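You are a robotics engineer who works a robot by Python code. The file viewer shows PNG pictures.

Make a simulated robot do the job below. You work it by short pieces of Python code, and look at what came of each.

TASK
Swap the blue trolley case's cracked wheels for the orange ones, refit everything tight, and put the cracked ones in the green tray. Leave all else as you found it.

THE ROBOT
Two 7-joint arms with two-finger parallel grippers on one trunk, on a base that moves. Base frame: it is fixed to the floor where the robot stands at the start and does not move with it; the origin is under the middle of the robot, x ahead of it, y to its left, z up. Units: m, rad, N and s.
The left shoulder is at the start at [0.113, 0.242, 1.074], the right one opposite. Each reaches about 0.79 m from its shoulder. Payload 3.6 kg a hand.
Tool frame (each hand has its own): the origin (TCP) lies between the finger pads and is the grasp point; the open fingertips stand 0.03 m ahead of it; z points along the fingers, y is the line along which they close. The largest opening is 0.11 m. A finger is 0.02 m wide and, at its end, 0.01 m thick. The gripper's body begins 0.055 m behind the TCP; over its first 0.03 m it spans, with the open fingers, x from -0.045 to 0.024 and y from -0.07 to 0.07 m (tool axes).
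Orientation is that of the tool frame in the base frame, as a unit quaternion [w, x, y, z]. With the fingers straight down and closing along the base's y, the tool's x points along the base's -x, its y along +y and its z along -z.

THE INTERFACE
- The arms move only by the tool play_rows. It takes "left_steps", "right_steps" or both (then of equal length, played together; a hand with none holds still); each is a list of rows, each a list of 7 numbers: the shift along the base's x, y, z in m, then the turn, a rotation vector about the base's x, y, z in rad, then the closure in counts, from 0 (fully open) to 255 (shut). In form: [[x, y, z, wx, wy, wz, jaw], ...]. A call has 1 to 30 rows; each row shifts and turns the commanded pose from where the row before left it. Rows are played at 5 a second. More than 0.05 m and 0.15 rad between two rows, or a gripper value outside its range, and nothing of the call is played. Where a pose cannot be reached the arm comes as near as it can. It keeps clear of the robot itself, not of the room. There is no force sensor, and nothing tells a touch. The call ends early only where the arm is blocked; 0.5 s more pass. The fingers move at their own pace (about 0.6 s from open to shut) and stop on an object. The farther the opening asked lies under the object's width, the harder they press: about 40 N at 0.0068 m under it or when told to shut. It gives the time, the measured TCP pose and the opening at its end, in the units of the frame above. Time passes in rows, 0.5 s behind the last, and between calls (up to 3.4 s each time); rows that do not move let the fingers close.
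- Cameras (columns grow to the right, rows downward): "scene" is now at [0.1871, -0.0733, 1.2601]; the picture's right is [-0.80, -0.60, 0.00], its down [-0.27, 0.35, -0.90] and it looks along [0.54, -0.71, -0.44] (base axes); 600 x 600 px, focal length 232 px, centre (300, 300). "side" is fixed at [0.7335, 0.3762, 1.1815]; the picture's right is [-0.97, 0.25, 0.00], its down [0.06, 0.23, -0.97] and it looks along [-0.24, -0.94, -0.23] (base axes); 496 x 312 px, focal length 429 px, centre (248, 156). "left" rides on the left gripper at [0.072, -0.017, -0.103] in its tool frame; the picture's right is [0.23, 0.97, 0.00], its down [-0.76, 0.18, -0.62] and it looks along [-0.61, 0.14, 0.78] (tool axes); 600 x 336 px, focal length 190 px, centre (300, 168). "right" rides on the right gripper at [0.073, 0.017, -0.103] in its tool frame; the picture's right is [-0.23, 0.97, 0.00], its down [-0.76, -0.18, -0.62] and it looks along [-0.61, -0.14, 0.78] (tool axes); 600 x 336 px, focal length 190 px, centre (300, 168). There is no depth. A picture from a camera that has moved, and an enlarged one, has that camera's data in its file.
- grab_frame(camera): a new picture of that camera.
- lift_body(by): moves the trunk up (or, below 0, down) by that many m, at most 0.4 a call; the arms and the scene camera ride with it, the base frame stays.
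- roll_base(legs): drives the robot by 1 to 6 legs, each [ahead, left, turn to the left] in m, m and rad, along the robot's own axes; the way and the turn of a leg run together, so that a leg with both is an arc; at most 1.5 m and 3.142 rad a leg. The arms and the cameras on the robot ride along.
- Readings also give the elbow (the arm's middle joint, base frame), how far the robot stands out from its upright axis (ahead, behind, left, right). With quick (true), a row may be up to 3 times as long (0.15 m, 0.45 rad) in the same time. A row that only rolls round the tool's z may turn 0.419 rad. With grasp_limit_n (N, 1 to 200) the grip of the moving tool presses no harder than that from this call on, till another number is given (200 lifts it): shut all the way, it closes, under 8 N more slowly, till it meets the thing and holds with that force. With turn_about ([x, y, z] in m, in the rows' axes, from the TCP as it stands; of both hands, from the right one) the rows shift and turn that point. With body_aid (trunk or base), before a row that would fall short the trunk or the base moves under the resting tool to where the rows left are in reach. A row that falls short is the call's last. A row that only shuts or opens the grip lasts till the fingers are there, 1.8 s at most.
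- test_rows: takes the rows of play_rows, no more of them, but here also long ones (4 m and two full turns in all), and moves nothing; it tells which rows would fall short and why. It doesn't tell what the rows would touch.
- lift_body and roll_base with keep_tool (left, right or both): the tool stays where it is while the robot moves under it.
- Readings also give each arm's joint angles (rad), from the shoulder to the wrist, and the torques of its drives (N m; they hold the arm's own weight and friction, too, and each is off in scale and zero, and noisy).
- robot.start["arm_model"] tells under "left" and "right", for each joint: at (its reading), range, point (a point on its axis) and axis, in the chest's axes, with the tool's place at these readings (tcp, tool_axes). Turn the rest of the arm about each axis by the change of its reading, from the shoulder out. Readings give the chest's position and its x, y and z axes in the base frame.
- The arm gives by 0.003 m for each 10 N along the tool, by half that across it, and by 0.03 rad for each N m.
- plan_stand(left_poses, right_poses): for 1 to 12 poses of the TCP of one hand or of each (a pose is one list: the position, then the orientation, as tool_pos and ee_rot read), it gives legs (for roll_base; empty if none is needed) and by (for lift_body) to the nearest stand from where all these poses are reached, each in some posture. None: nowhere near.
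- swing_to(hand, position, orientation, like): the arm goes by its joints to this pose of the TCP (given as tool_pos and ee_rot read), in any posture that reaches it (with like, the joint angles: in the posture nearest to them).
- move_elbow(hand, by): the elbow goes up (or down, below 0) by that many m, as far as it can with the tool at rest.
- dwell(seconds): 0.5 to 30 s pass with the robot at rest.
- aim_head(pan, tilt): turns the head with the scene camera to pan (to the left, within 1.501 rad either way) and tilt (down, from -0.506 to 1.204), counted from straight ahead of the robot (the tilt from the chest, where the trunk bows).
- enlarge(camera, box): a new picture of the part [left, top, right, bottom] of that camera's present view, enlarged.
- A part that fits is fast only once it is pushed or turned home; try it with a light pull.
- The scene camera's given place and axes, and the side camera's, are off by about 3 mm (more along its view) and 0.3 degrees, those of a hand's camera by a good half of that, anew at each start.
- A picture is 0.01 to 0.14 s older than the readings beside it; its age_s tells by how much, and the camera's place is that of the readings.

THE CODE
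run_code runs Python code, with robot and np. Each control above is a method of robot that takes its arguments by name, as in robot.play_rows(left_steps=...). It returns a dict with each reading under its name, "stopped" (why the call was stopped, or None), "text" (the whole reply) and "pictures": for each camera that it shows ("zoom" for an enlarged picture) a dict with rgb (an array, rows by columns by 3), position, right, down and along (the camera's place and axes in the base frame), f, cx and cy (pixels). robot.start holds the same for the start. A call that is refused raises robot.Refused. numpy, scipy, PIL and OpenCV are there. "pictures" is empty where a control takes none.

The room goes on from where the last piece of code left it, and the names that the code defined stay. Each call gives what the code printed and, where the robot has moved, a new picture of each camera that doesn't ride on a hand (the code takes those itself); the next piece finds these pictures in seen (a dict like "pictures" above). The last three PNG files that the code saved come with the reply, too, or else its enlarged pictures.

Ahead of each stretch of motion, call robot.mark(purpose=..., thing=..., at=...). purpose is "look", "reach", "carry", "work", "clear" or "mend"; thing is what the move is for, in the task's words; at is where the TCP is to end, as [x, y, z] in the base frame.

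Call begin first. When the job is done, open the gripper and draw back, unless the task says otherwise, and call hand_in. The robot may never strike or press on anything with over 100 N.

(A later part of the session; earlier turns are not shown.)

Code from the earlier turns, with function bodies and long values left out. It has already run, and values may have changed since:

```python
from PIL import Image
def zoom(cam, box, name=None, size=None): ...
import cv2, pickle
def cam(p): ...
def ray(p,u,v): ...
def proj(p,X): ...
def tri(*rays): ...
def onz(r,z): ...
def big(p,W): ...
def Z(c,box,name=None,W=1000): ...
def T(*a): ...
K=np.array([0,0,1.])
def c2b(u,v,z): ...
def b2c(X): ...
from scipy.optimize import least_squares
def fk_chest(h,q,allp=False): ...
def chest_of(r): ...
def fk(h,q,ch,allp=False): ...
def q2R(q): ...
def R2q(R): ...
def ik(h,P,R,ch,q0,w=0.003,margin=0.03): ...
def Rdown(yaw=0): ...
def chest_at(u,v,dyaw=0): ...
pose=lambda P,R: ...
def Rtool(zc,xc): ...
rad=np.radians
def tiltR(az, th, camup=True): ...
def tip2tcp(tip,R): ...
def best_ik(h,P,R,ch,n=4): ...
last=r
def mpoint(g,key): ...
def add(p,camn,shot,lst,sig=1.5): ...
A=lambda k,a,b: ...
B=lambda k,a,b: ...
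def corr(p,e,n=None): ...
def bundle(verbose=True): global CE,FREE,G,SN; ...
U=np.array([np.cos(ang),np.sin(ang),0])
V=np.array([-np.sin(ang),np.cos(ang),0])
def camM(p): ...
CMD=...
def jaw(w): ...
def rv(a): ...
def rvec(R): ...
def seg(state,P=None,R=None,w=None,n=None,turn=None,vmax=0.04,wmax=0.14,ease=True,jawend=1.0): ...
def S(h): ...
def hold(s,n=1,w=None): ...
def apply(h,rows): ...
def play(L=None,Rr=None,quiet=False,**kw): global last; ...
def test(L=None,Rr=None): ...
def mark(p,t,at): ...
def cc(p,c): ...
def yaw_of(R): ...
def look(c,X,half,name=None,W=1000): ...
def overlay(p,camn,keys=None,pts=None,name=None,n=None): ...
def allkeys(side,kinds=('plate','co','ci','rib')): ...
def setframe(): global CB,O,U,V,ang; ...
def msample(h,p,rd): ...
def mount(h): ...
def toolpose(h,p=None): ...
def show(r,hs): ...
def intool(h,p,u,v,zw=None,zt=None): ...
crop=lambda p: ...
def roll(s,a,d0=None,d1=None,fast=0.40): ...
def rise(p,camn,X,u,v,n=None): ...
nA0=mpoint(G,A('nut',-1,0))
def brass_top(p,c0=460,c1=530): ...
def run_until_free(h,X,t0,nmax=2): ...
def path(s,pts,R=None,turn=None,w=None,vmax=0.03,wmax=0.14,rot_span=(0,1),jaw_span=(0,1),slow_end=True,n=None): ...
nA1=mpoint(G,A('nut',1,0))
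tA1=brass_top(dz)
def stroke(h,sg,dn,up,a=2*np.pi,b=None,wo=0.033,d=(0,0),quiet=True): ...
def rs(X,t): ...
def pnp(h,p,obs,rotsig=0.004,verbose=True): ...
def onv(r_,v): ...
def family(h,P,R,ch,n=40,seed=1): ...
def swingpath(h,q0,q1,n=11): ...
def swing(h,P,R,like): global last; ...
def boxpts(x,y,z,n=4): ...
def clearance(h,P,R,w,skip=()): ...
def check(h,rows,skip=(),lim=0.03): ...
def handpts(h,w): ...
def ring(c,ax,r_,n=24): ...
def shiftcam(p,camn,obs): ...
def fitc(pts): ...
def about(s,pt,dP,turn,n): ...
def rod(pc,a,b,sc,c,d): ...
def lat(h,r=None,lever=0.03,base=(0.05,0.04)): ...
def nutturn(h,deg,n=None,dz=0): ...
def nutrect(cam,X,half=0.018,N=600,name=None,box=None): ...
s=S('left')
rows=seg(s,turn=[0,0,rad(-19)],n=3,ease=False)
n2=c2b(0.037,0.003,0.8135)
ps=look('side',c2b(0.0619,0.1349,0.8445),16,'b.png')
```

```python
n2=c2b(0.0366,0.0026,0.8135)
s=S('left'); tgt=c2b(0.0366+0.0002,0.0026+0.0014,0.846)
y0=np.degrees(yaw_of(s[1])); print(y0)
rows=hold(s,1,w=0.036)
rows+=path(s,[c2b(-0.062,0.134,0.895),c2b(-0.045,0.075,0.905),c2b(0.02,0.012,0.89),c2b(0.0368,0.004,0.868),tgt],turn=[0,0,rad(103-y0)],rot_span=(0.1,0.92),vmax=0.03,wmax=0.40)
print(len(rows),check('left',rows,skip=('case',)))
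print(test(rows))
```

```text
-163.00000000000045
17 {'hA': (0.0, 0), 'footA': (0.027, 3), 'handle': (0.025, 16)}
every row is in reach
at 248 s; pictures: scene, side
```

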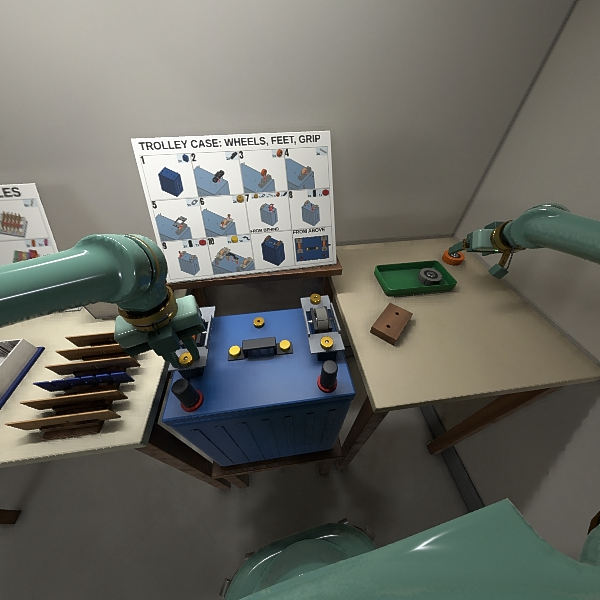

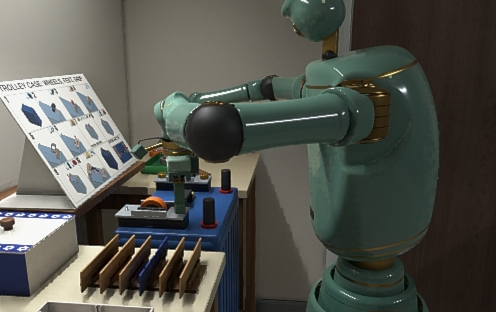

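```python
mark('reach','second nut of the left wheel plate',tgt)
play(rows,quick=True)
pz=Z('left',[250,110,400,260],'a.png',W=1200)
nutrect('left',n2,name='b.png');
```

```text
t=252.0 left uvz [0.0357 0.0041 0.8484] read [0.0363 0.0032 0.8484] err mm [-1.1  0.1  2.4] mrad [2. 3. 5.] open 0.036 
     q [2.224, -0.079, -2.332, 1.283, 2.604, -1.199, 3.011] tq [16.57, 2.94, 3.87, -4.13, -0.02, 0.11, -0.13]
at 252 s; pictures: scene, side, a.png, b.png
```

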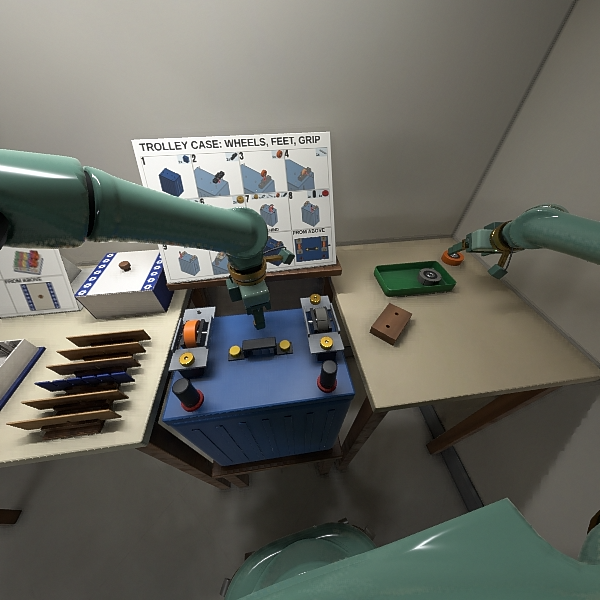

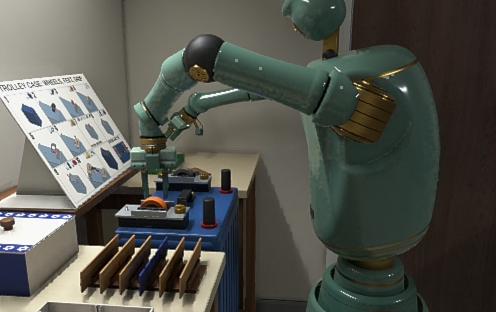

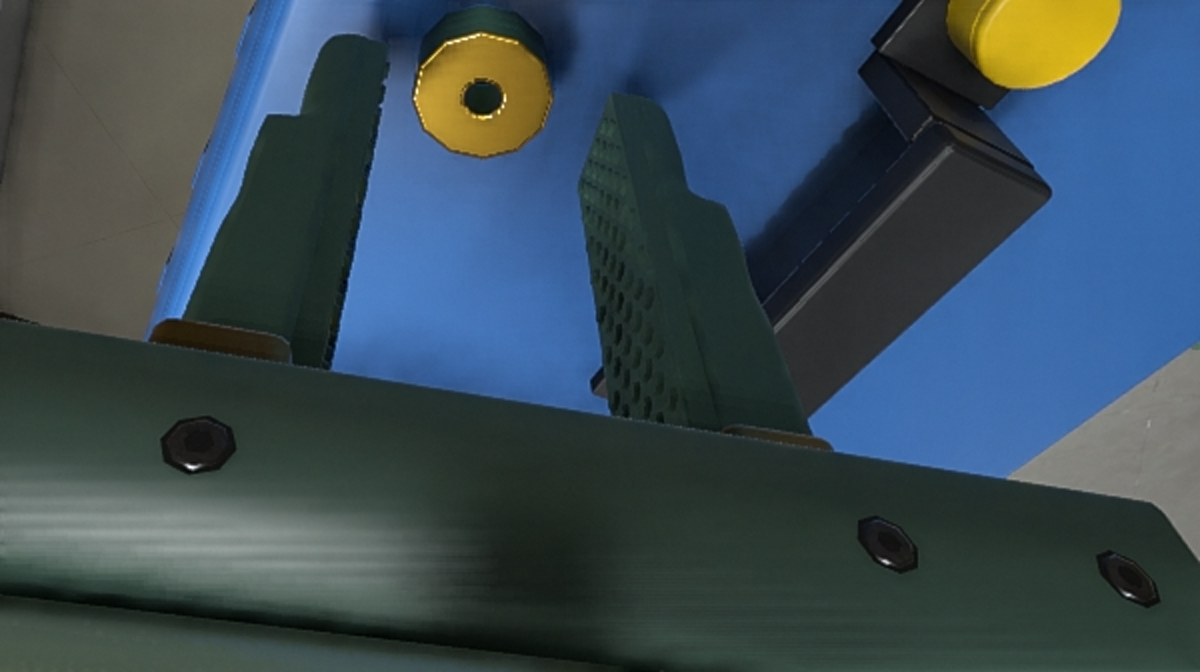

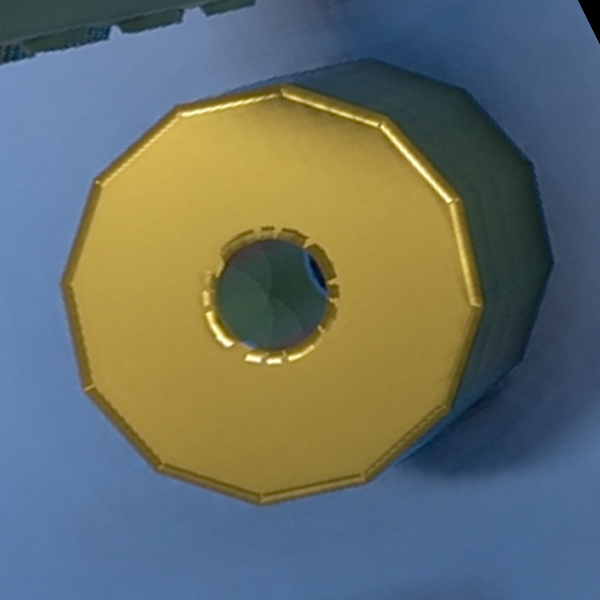

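```python
s=S('left'); u,v,z=b2c(s[0]); tgt=c2b(u+0.0010,v+0.0004,0.8303)
mark('reach','second nut of the left wheel plate',tgt)
play(seg(s,tgt,n=2))
def axisrect(h,z,name):
    P,R=toolpose(h); X=P+R[:,2]*((z-P[2])/R[2,2]); print('axis at',b2c(X)); return nutrect(h,X,name=name)
axisrect('left',0.8135,'a.png');
```

```text
t=252.7 left uvz [0.0376 0.0044 0.8321] read [0.038  0.0033 0.8337] err mm [-0.2 -0.   1.8] mrad [2. 3. 4.] open 0.036 
     q [2.189, -0.084, -2.342, 1.267, 2.578, -1.175, 3.005] tq [17.06, 3.51, 4.1, -3.86, 0.0, 0.09, -0.11]
axis at [0.0375 0.0044 0.8135]
at 253 s; pictures: scene, side, a.png
```

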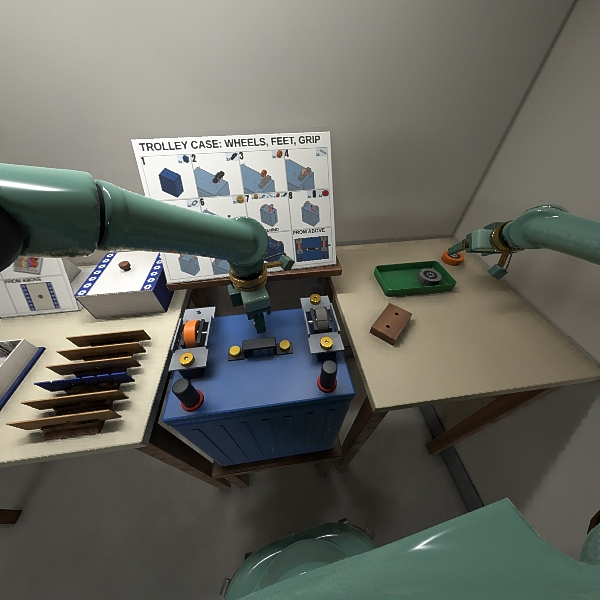

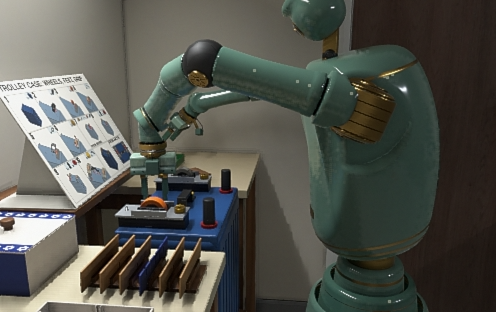

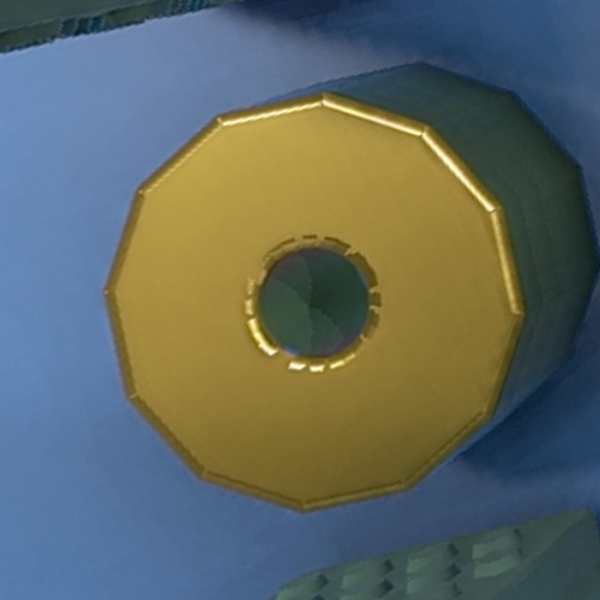

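```python
tgt=c2b(0.0617+0.0003,0.1349+0.0012,0.8775)
mark('carry','second nut of the left wheel plate',tgt)
s=S('left'); rows=hold(s,1,w=0.016)
rows+=path(s,[c2b(0.040,0.010,0.860),c2b(0.052,0.055,0.884),c2b(0.062,0.10,0.887),c2b(0.062,0.125,0.885),c2b(0.062,0.1361,0.882),tgt],vmax=0.025)
print(check('left',rows,skip=('case',)),len(rows))
play(rows)
sF=c2b(0.0617,0.1349,0.8445)
ps=look('side',nA1,16,'a.png'); pc=look('scene',nA1,16,'b.png')
axisrect('left',toolpose('left')[0][2]-0.0195,'c.png');
```

```text
{'hA': (0.001, 9)} 10
t=255.4 left uvz [0.0618 0.1367 0.8802] read [0.0617 0.1366 0.8801] err mm [-0.2  0.6  2.7] mrad [3. 3. 1.] open 0.0239 
     q [2.244, 0.272, -2.26, 1.358, 2.506, -1.36, 2.894] tq [16.63, 0.53, 5.01, -4.16, -0.01, 0.08, -0.11]
axis at [0.0618 0.1368 0.8607]
at 255 s; pictures: scene, side, a.png, b.png, c.png
```

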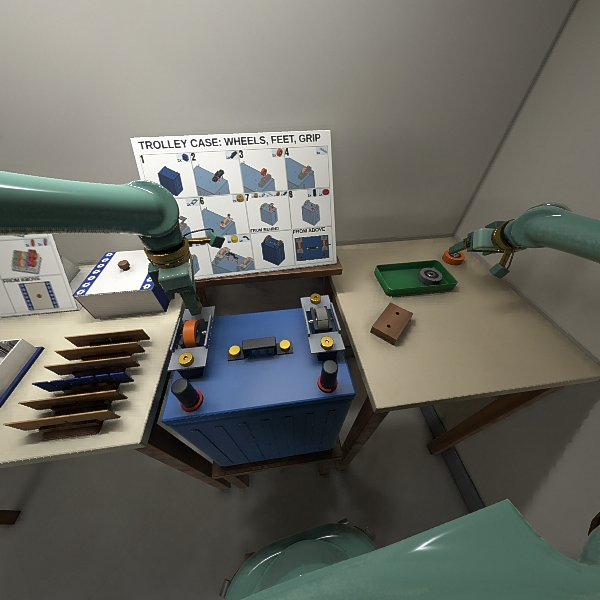

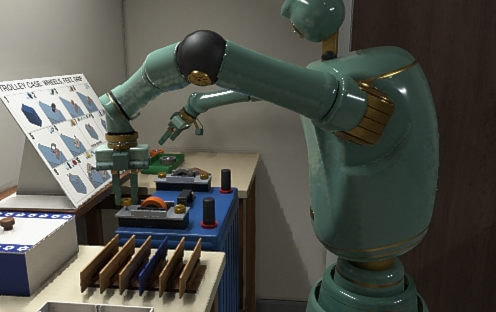

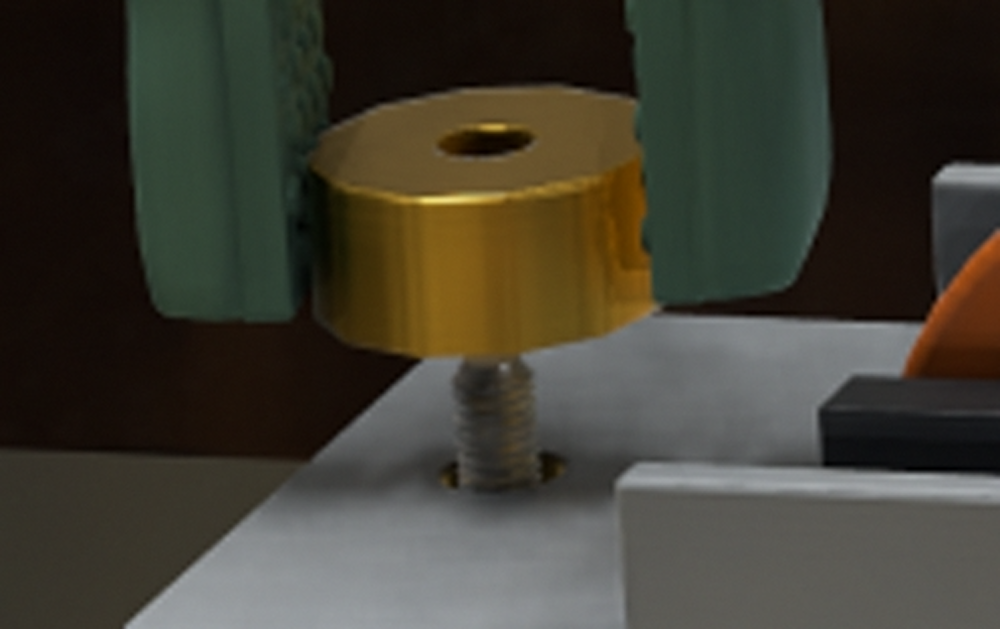

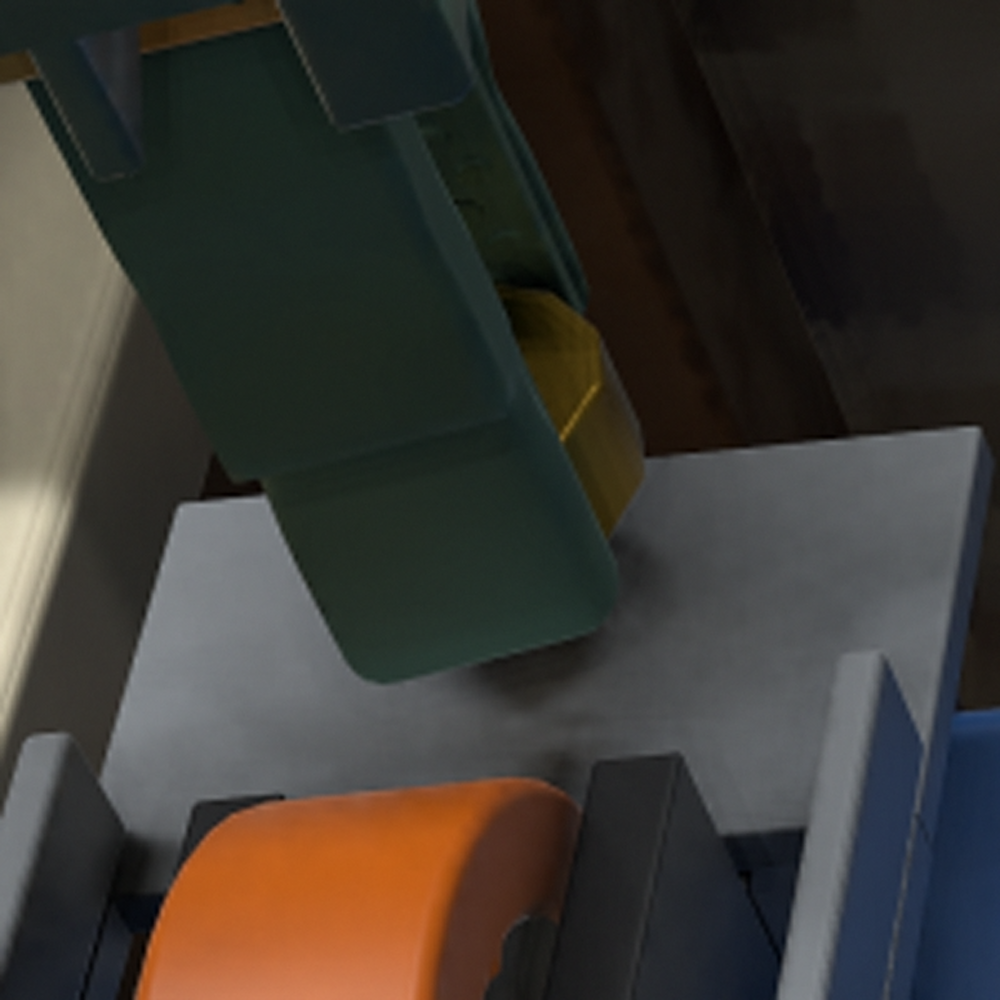

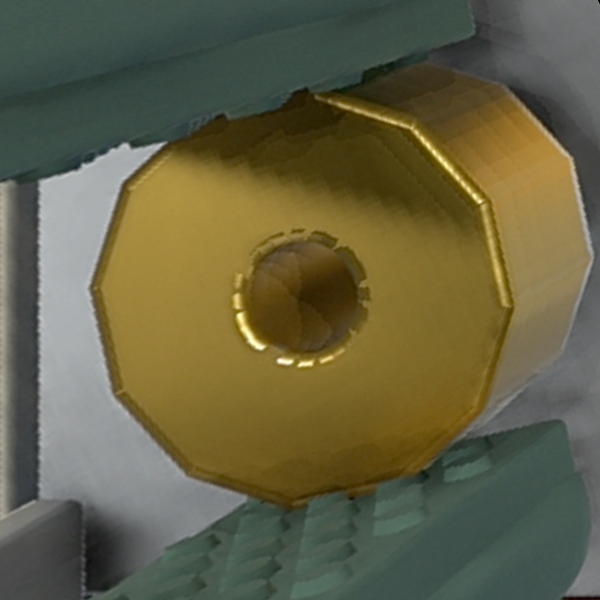

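```python
def nutpts(c,a0,zt): 
    t=rad(a0)+np.arange(12)*np.pi/6
    return [c2b(c[0]+0.01275*np.cos(x),c[1]+0.01275*np.sin(x),z) for x in t for z in (zt,zt-0.0123)]
overlay(pc,'scene',keys=allkeys('A'),pts=nutpts((0.0617,0.1349),-2,0.8605),name='a.png')
overlay(ps,'side',keys=allkeys('A'),pts=nutpts((0.0617,0.1349),-2,0.8605)+[c2b(0.0617,0.1349,0.8605),sF],name='b.png')
pl=Z('left',[200,30,500,198],None,W=1200)
overlay(pl,'left',keys=allkeys('A'),name='c.png');
```

```text
at 255 s; pictures: a.png, b.png, c.png
```

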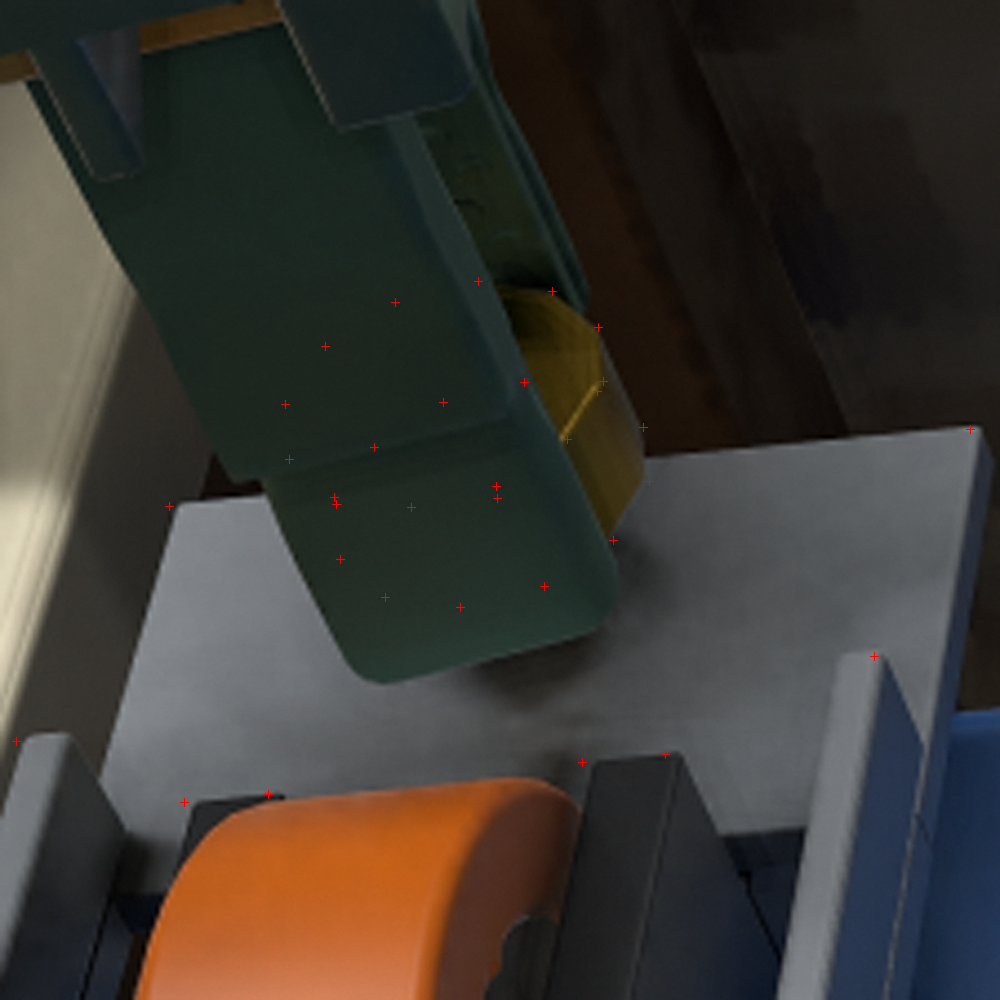

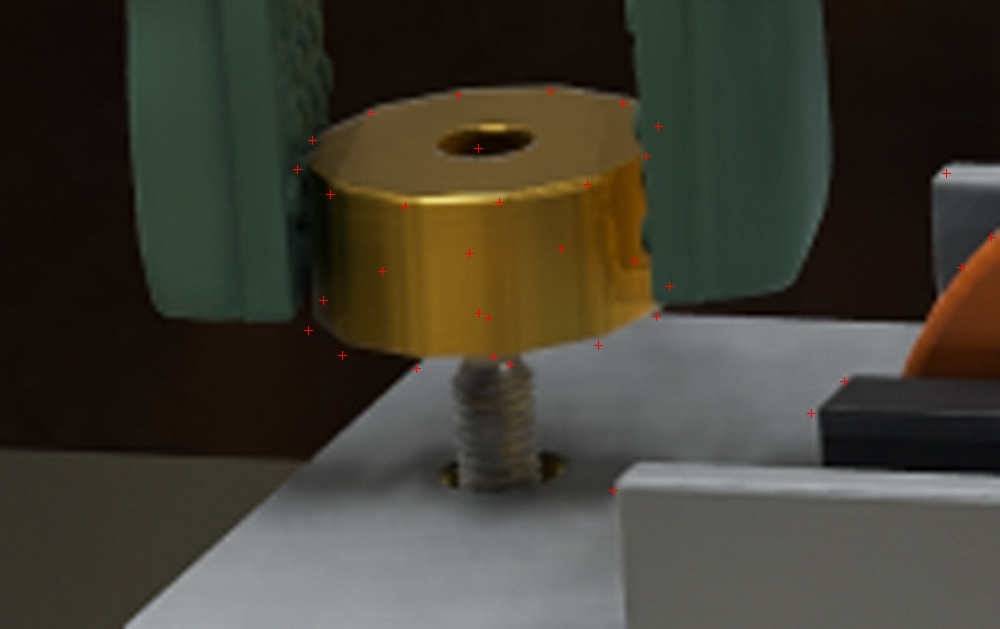

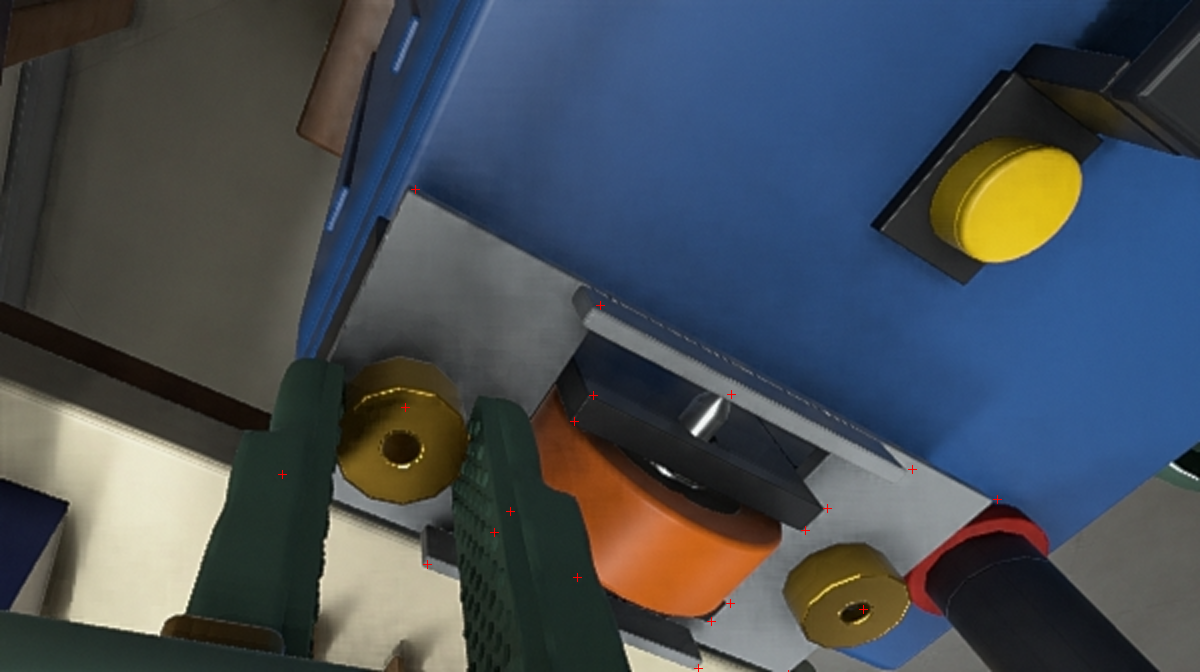

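```python
s=S('left'); u,v,z=b2c(s[0])
tgt=c2b(u+0.0005,v-0.0008,0.8685)
mark('carry','second nut of the left wheel plate',tgt)
play(seg(s,c2b(u+0.0005,v-0.0008,0.875),n=1)+seg(s,tgt,n=2)); print(lat('left'))
rs(nA1,tA1); look('scene',nA1,16,'b.png');
```

```text
t=256.2 left uvz [0.0619 0.1336 0.875 ] read [0.0609 0.1346 0.8754] err mm [-0.6 -1.7  6.5] mrad [1. 2. 4.] open 0.0239 
     q [2.231, 0.269, -2.26, 1.351, 2.499, -1.351, 2.892] tq [12.39, 0.42, 2.8, -2.95, -0.32, 0.2, -0.11]
[-2.5 -0.3]
rise 9.15
at 256 s; pictures: scene, side, a.png, b.png
```

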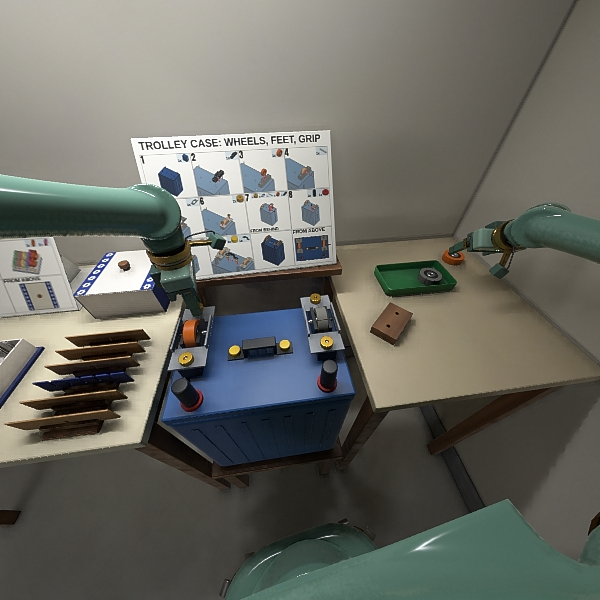

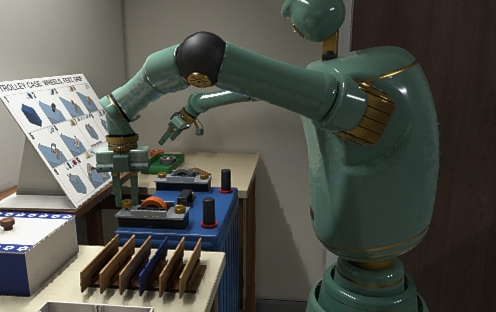

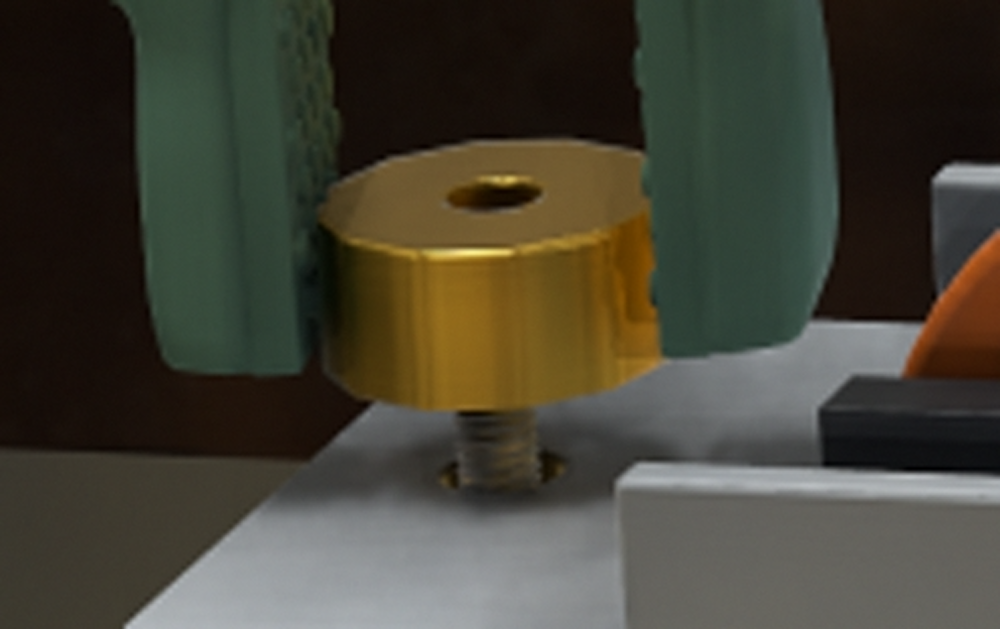

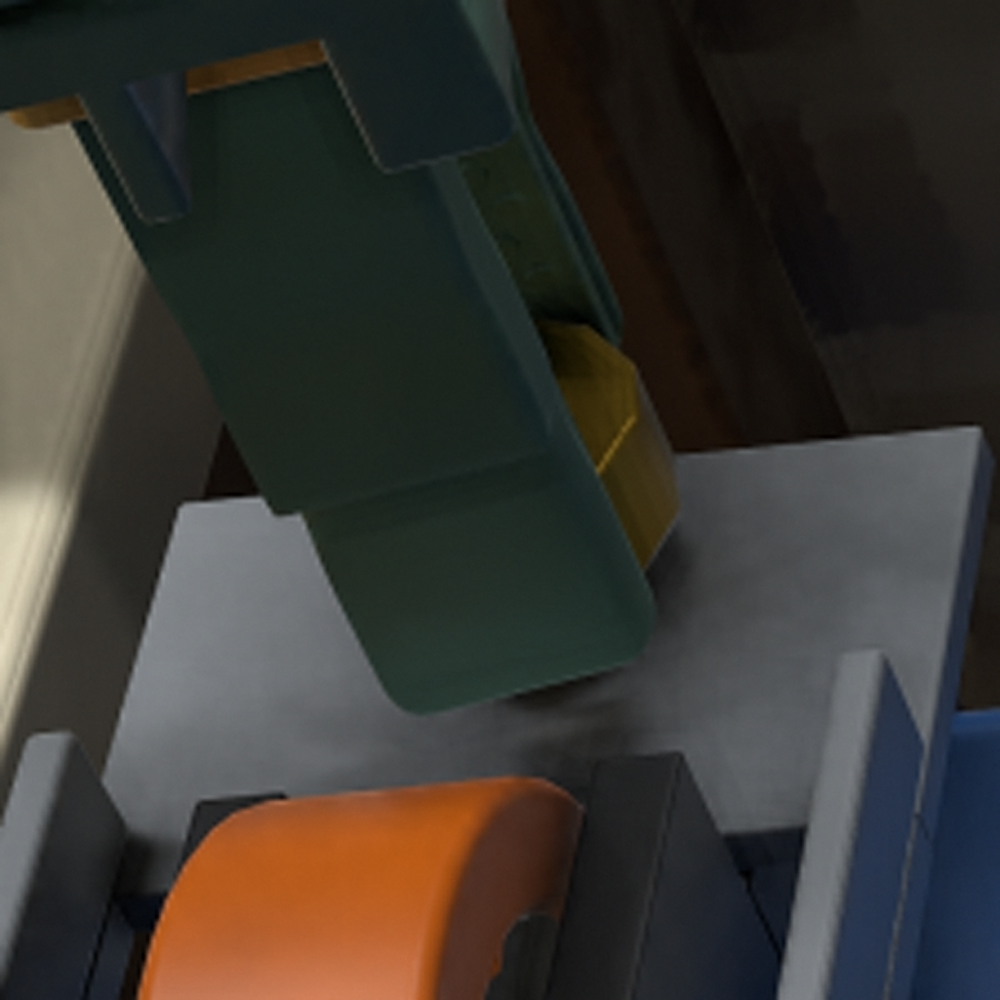

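```python
ps=look('side',nA1,16); pc=look('scene',nA1,16)
a=cc(ps,'side'); b=cc(pc,'scene')
def f(x):
    t=rad(-2-90-30); 
    Vx=c2b(x[0]+0.01275*np.cos(t),x[1]+0.01275*np.sin(t),x[2])
    return np.r_[proj(a,c2b(*x))-[494,193],proj(b,Vx)-[636,418]]
print([ (k,np.round(proj(b,c2b(0.0617+0.01275*np.cos(rad(k)),0.1349+0.01275*np.sin(rad(k)),0.8605)))) for k in (-62,-92,-122,-152)])
r_=least_squares(f,[0.0617,0.1349,0.857],x_scale=.001); print(r_.x,r_.fun)
def f0(x):
    t=rad(-2-90-30); 
    Vx=c2b(x[0]+0.01275*np.cos(t),x[1]+0.01275*np.sin(t),x[2])
    return np.r_[proj(a,c2b(*x))-[486,141],proj(b,Vx)-[601,381]]
r0=least_squares(f0,[0.0617,0.1349,0.857],x_scale=.001); print(r0.x,r0.fun)
nutrect('scene',nA0,name='a.png'); nutrect('left',nA0,name='b.png');
```

```text
[(-62, array([600., 327.])), (-92, array([605., 381.])), (-122, array([569., 439.])), (-152, array([498., 485.]))]
[0.0637 0.1307 0.8568] [-17.3791 -17.342    3.6496  27.7338]
[0.0636 0.132  0.8614] [-18.6709 -18.8557   3.9165  29.8448]
at 256 s; pictures: a.png, b.png
```

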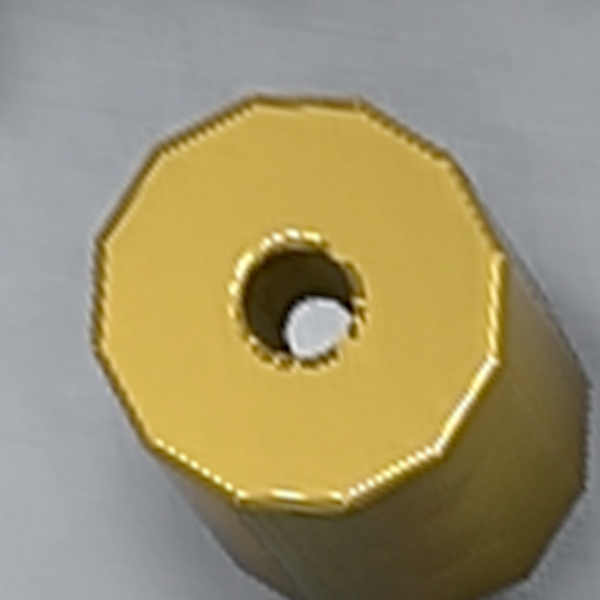

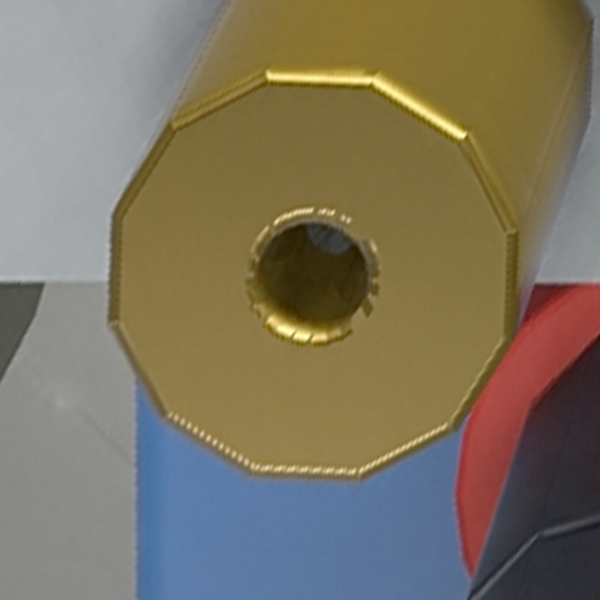

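```python
def fitn(sp,vp,ang=-92):
    def f(x):
        t=rad(ang); Vx=c2b(x[0]+0.01275*np.cos(t),x[1]+0.01275*np.sin(t),x[2])
        return np.r_[proj(a,c2b(*x))-sp,proj(b,Vx)-vp]
    r_=least_squares(f,[0.0617,0.1349,0.857],x_scale=.001); print(np.round(r_.x,4),np.round(r_.fun,1))
fitn([486,141],[602,381]); fitn([494,193],[637,418])
```

```text
[0.0611 0.1349 0.8611] [-0.2 -0.2  0.   0.3]
[0.0612 0.1335 0.8565] [ 1.2  1.2 -0.2 -1.9]
at 256 s; pictures: none, as the robot has not moved
```

```python
s=S('left'); u,v,z=b2c(s[0])
tgt=c2b(u+0.0004,v+0.0012,0.8700)
mark('mend','second nut of the left wheel plate',tgt)
play(seg(s,c2b(u+0.0002,v+0.0004,0.8735),n=1)+seg(s,c2b(u+0.0004,v+0.0012,0.8735),n=1)+seg(s,tgt,n=2)); print(lat('left'))
rs(nA1,tA1); look('scene',nA1,16,'b.png');
```

```text
t=257.3 left uvz [0.0632 0.1361 0.8726] read [0.0622 0.1368 0.872 ] err mm [ 0.3 -0.4  2.6] mrad [3. 8. 1.] open 0.0239 
     q [2.222, 0.265, -2.26, 1.34, 2.501, -1.356, 2.887] tq [17.94, 0.96, 5.78, -5.05, -0.45, 0.66, -0.14]
[-5.1  1. ]
rise 5.08
at 257 s; pictures: scene, side, a.png, b.png
```

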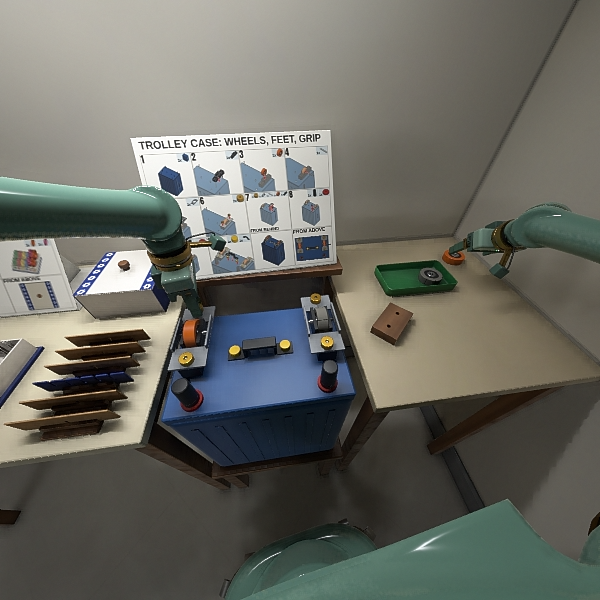

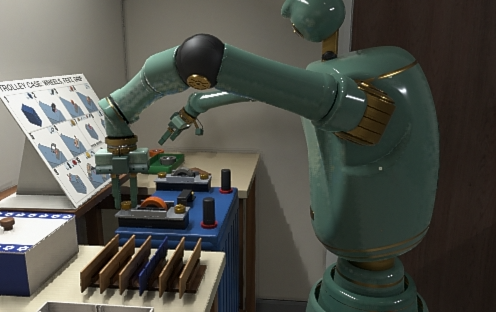

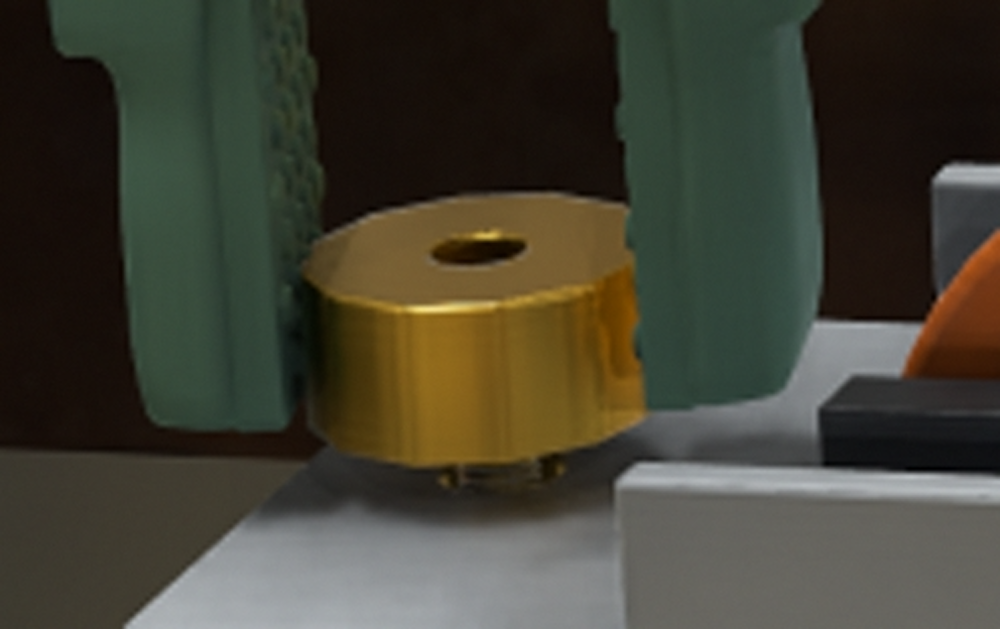

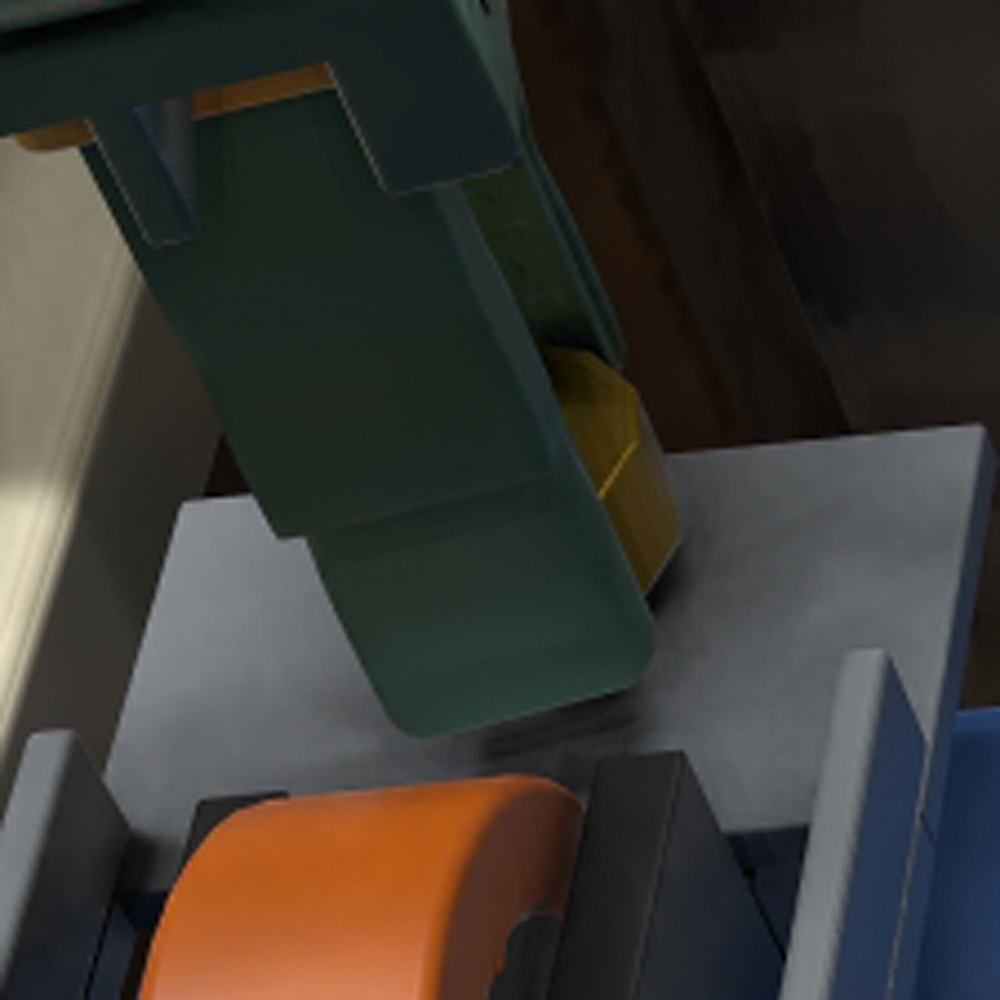

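```python
for a_ in (390,375):
    s=S('left'); print(a_,test(roll(s,-rad(a_))))
print(robot.start['arm_model']['left'].keys() if isinstance(robot.start['arm_model']['left'],dict) else '')
print(last["left joints allow a turn about the tool's z of"] if "left joints allow a turn about the tool's z of" in last else last.keys())
```

```text
390 left hand would fall short: row 19 (row 19: joint 6, 7 at its end (1 is at the shoulder); short by 0.002 m and 0.07 rad; another posture of the arm reaches the last pose; with body_aid the robot looks for a place from which the rows are in reach)
375 every row is in reach
dict_keys(['at', 'range', 'point', 'axis', 'slides', 'tcp', 'tool_axes'])
[6.283, -0.349]
at 257 s; pictures: scene, side
```

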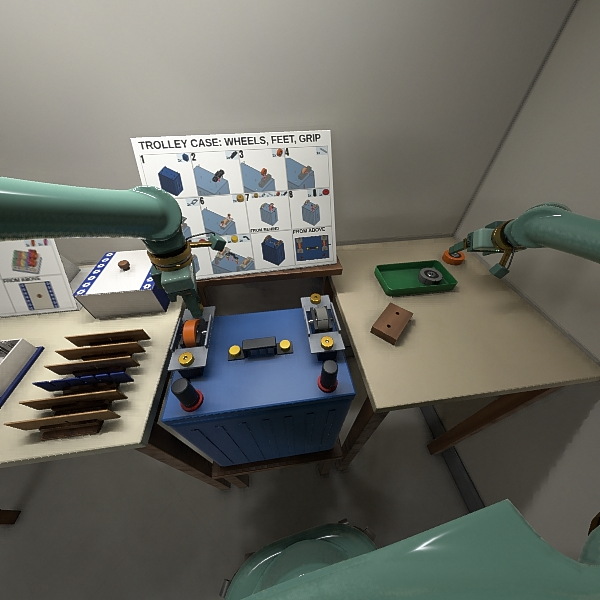

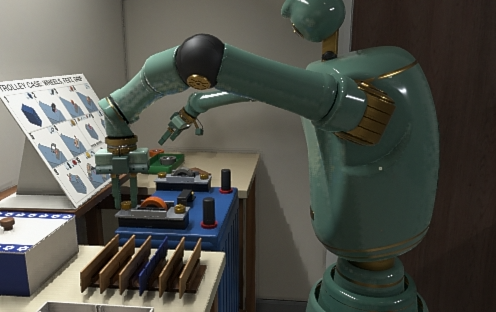

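```python
s=S('left'); mark('work','second nut of the left wheel plate',s[0]-K*0.002)
rows=seg(s,s[0]-U*0.0008-K*0.0015,n=1)+roll(s,-2*np.pi,d0=[0,0,-0.0005])
play(rows); print('side force',lat('left'),last['left_elbow'])
r_=rs(nA1,tA1)
if r_<3.5:
    stroke('left',-1,0.0003,-0.0008); print('side force',lat('left'),last['left_elbow']); r_=rs(nA1,tA1)
```

```text
t=261.5 left uvz [0.0611 0.1356 0.8705] read [0.0624 0.1348 0.8693] err mm [-1.  -0.9  2.5] mrad [-2.  3.  2.] open 0.0239 
     q [1.524, 0.346, -1.093, 1.351, 2.065, -2.346, -2.847] tq [17.61, 0.85, 6.86, 1.16, -0.58, -0.38, -0.18]
side force [-2.1 -2.1] [0.626, -0.3447, 0.9928]
rise 2.77
t=270.4 left uvz [0.0615 0.1367 0.8709] read [0.0627 0.1359 0.8692] err mm [-0.6  0.2  3.4] mrad [ 2.  3. -0.] open 0.0239 
     q [1.522, 0.344, -1.094, 1.349, 2.061, -2.346, -2.848] tq [17.99, 1.09, 6.9, 1.19, -0.78, -0.45, -0.15]
side force [-3.2 -2.4] [0.6243, -0.3478, 0.994]
rise 1.77
at 270 s; pictures: scene, side, a.png
```

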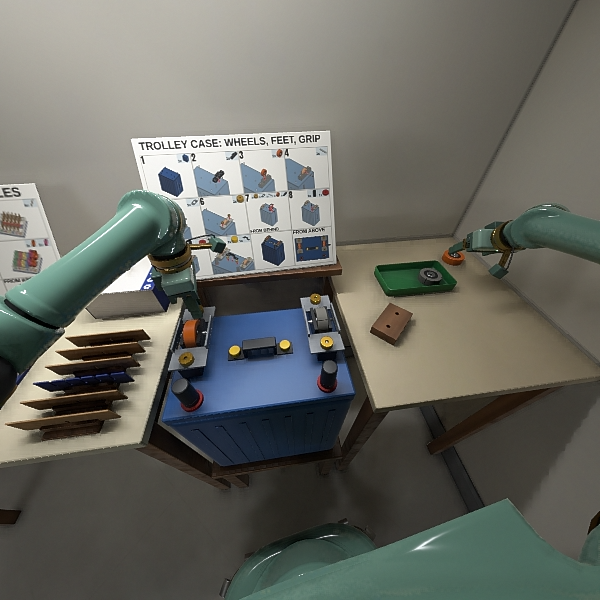

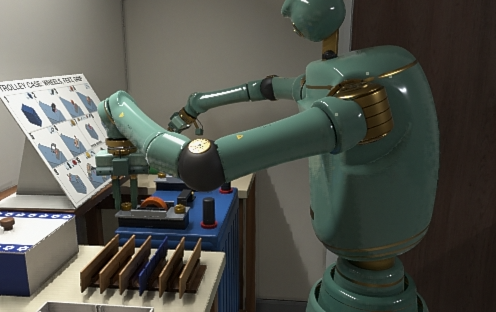

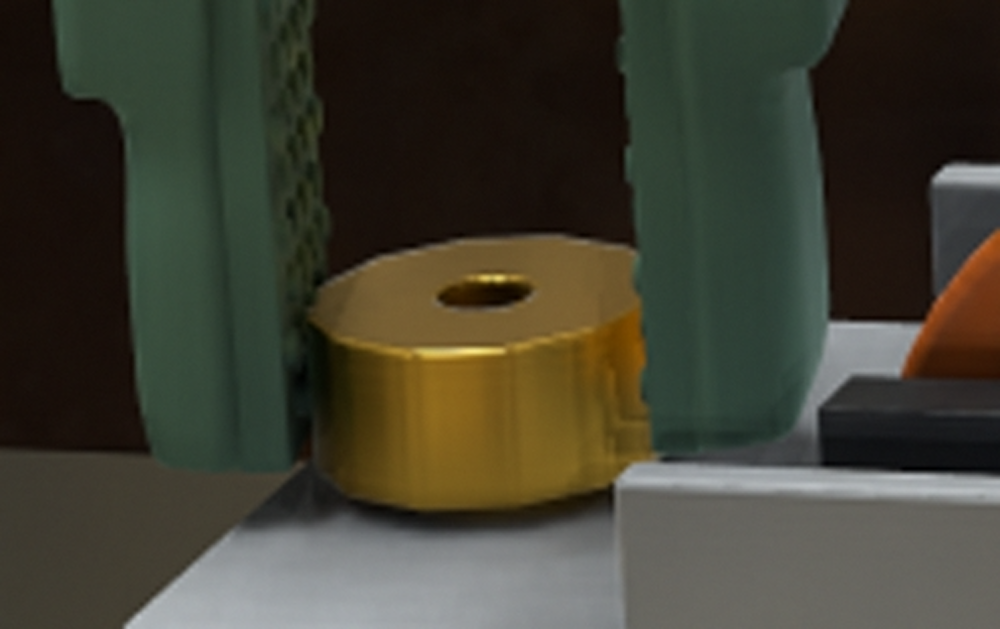

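```python
mark('work','second nut of the left wheel plate',CMD['left'][0]-K*0.0015)
stroke('left',-1,0.0,-0.0008,d=(-0.0003,-0.0003)); print('side force',lat('left')); r_=rs(nA1,tA1)
stroke('left',-1,0.0,-0.0006,a=rad(255),b=rad(360)); print('side force',lat('left'))
t=last['left_joint torques'][6]
if abs(t+0.15)<0.15:
    for dg in (-40,-32,-24,-24):
        e,t,o=nutturn('left',dg)
        if abs(t+0.15)>0.2 or o>0.0244: break
rs(nA1,tA1); nutrect('left',nA1,name='b.png');
```

```text
t=279.3 left uvz [0.0619 0.1358 0.8697] read [0.0626 0.1361 0.8689] err mm [ 0.1 -0.4  3. ] mrad [2. 4. 2.] open 0.024 
     q [1.529, 0.346, -1.108, 1.347, 2.059, -2.328, -2.855] tq [17.92, 0.36, 6.67, 1.43, -0.37, -0.2, -0.15]
side force [-1.6 -1.2]
rise 0.77
t=287.2 left uvz [0.0618 0.136  0.8688] read [0.0625 0.1355 0.8686] err mm [-0.  -0.2  2.7] mrad [-4.  2.  2.] open 0.0239 
     q [1.7, 0.401, -1.401, 1.347, 2.107, -2.033, -1.157] tq [15.98, 1.95, 5.7, -0.81, -0.75, -0.37, -0.19]
side force [-2.8 -2.4]
yaw 168 lag mrad 4 tq7 -0.17 open 0.0238 q7 -1.806 side [-0.6 -3.4]
yaw 136 lag mrad 1 tq7 -0.17 open 0.0238 q7 -2.325 side [-1.6 -0.9]
yaw 112 lag mrad 5 tq7 -0.18 open 0.0238 q7 -2.707 side [ 1.9 -1.3]
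yaw 88 lag mrad 13 tq7 -0.32 open 0.0238 q7 -2.995 side [ 3.9 -1.8]
rise -0.08
at 292 s; pictures: scene, side, a.png, b.png
```

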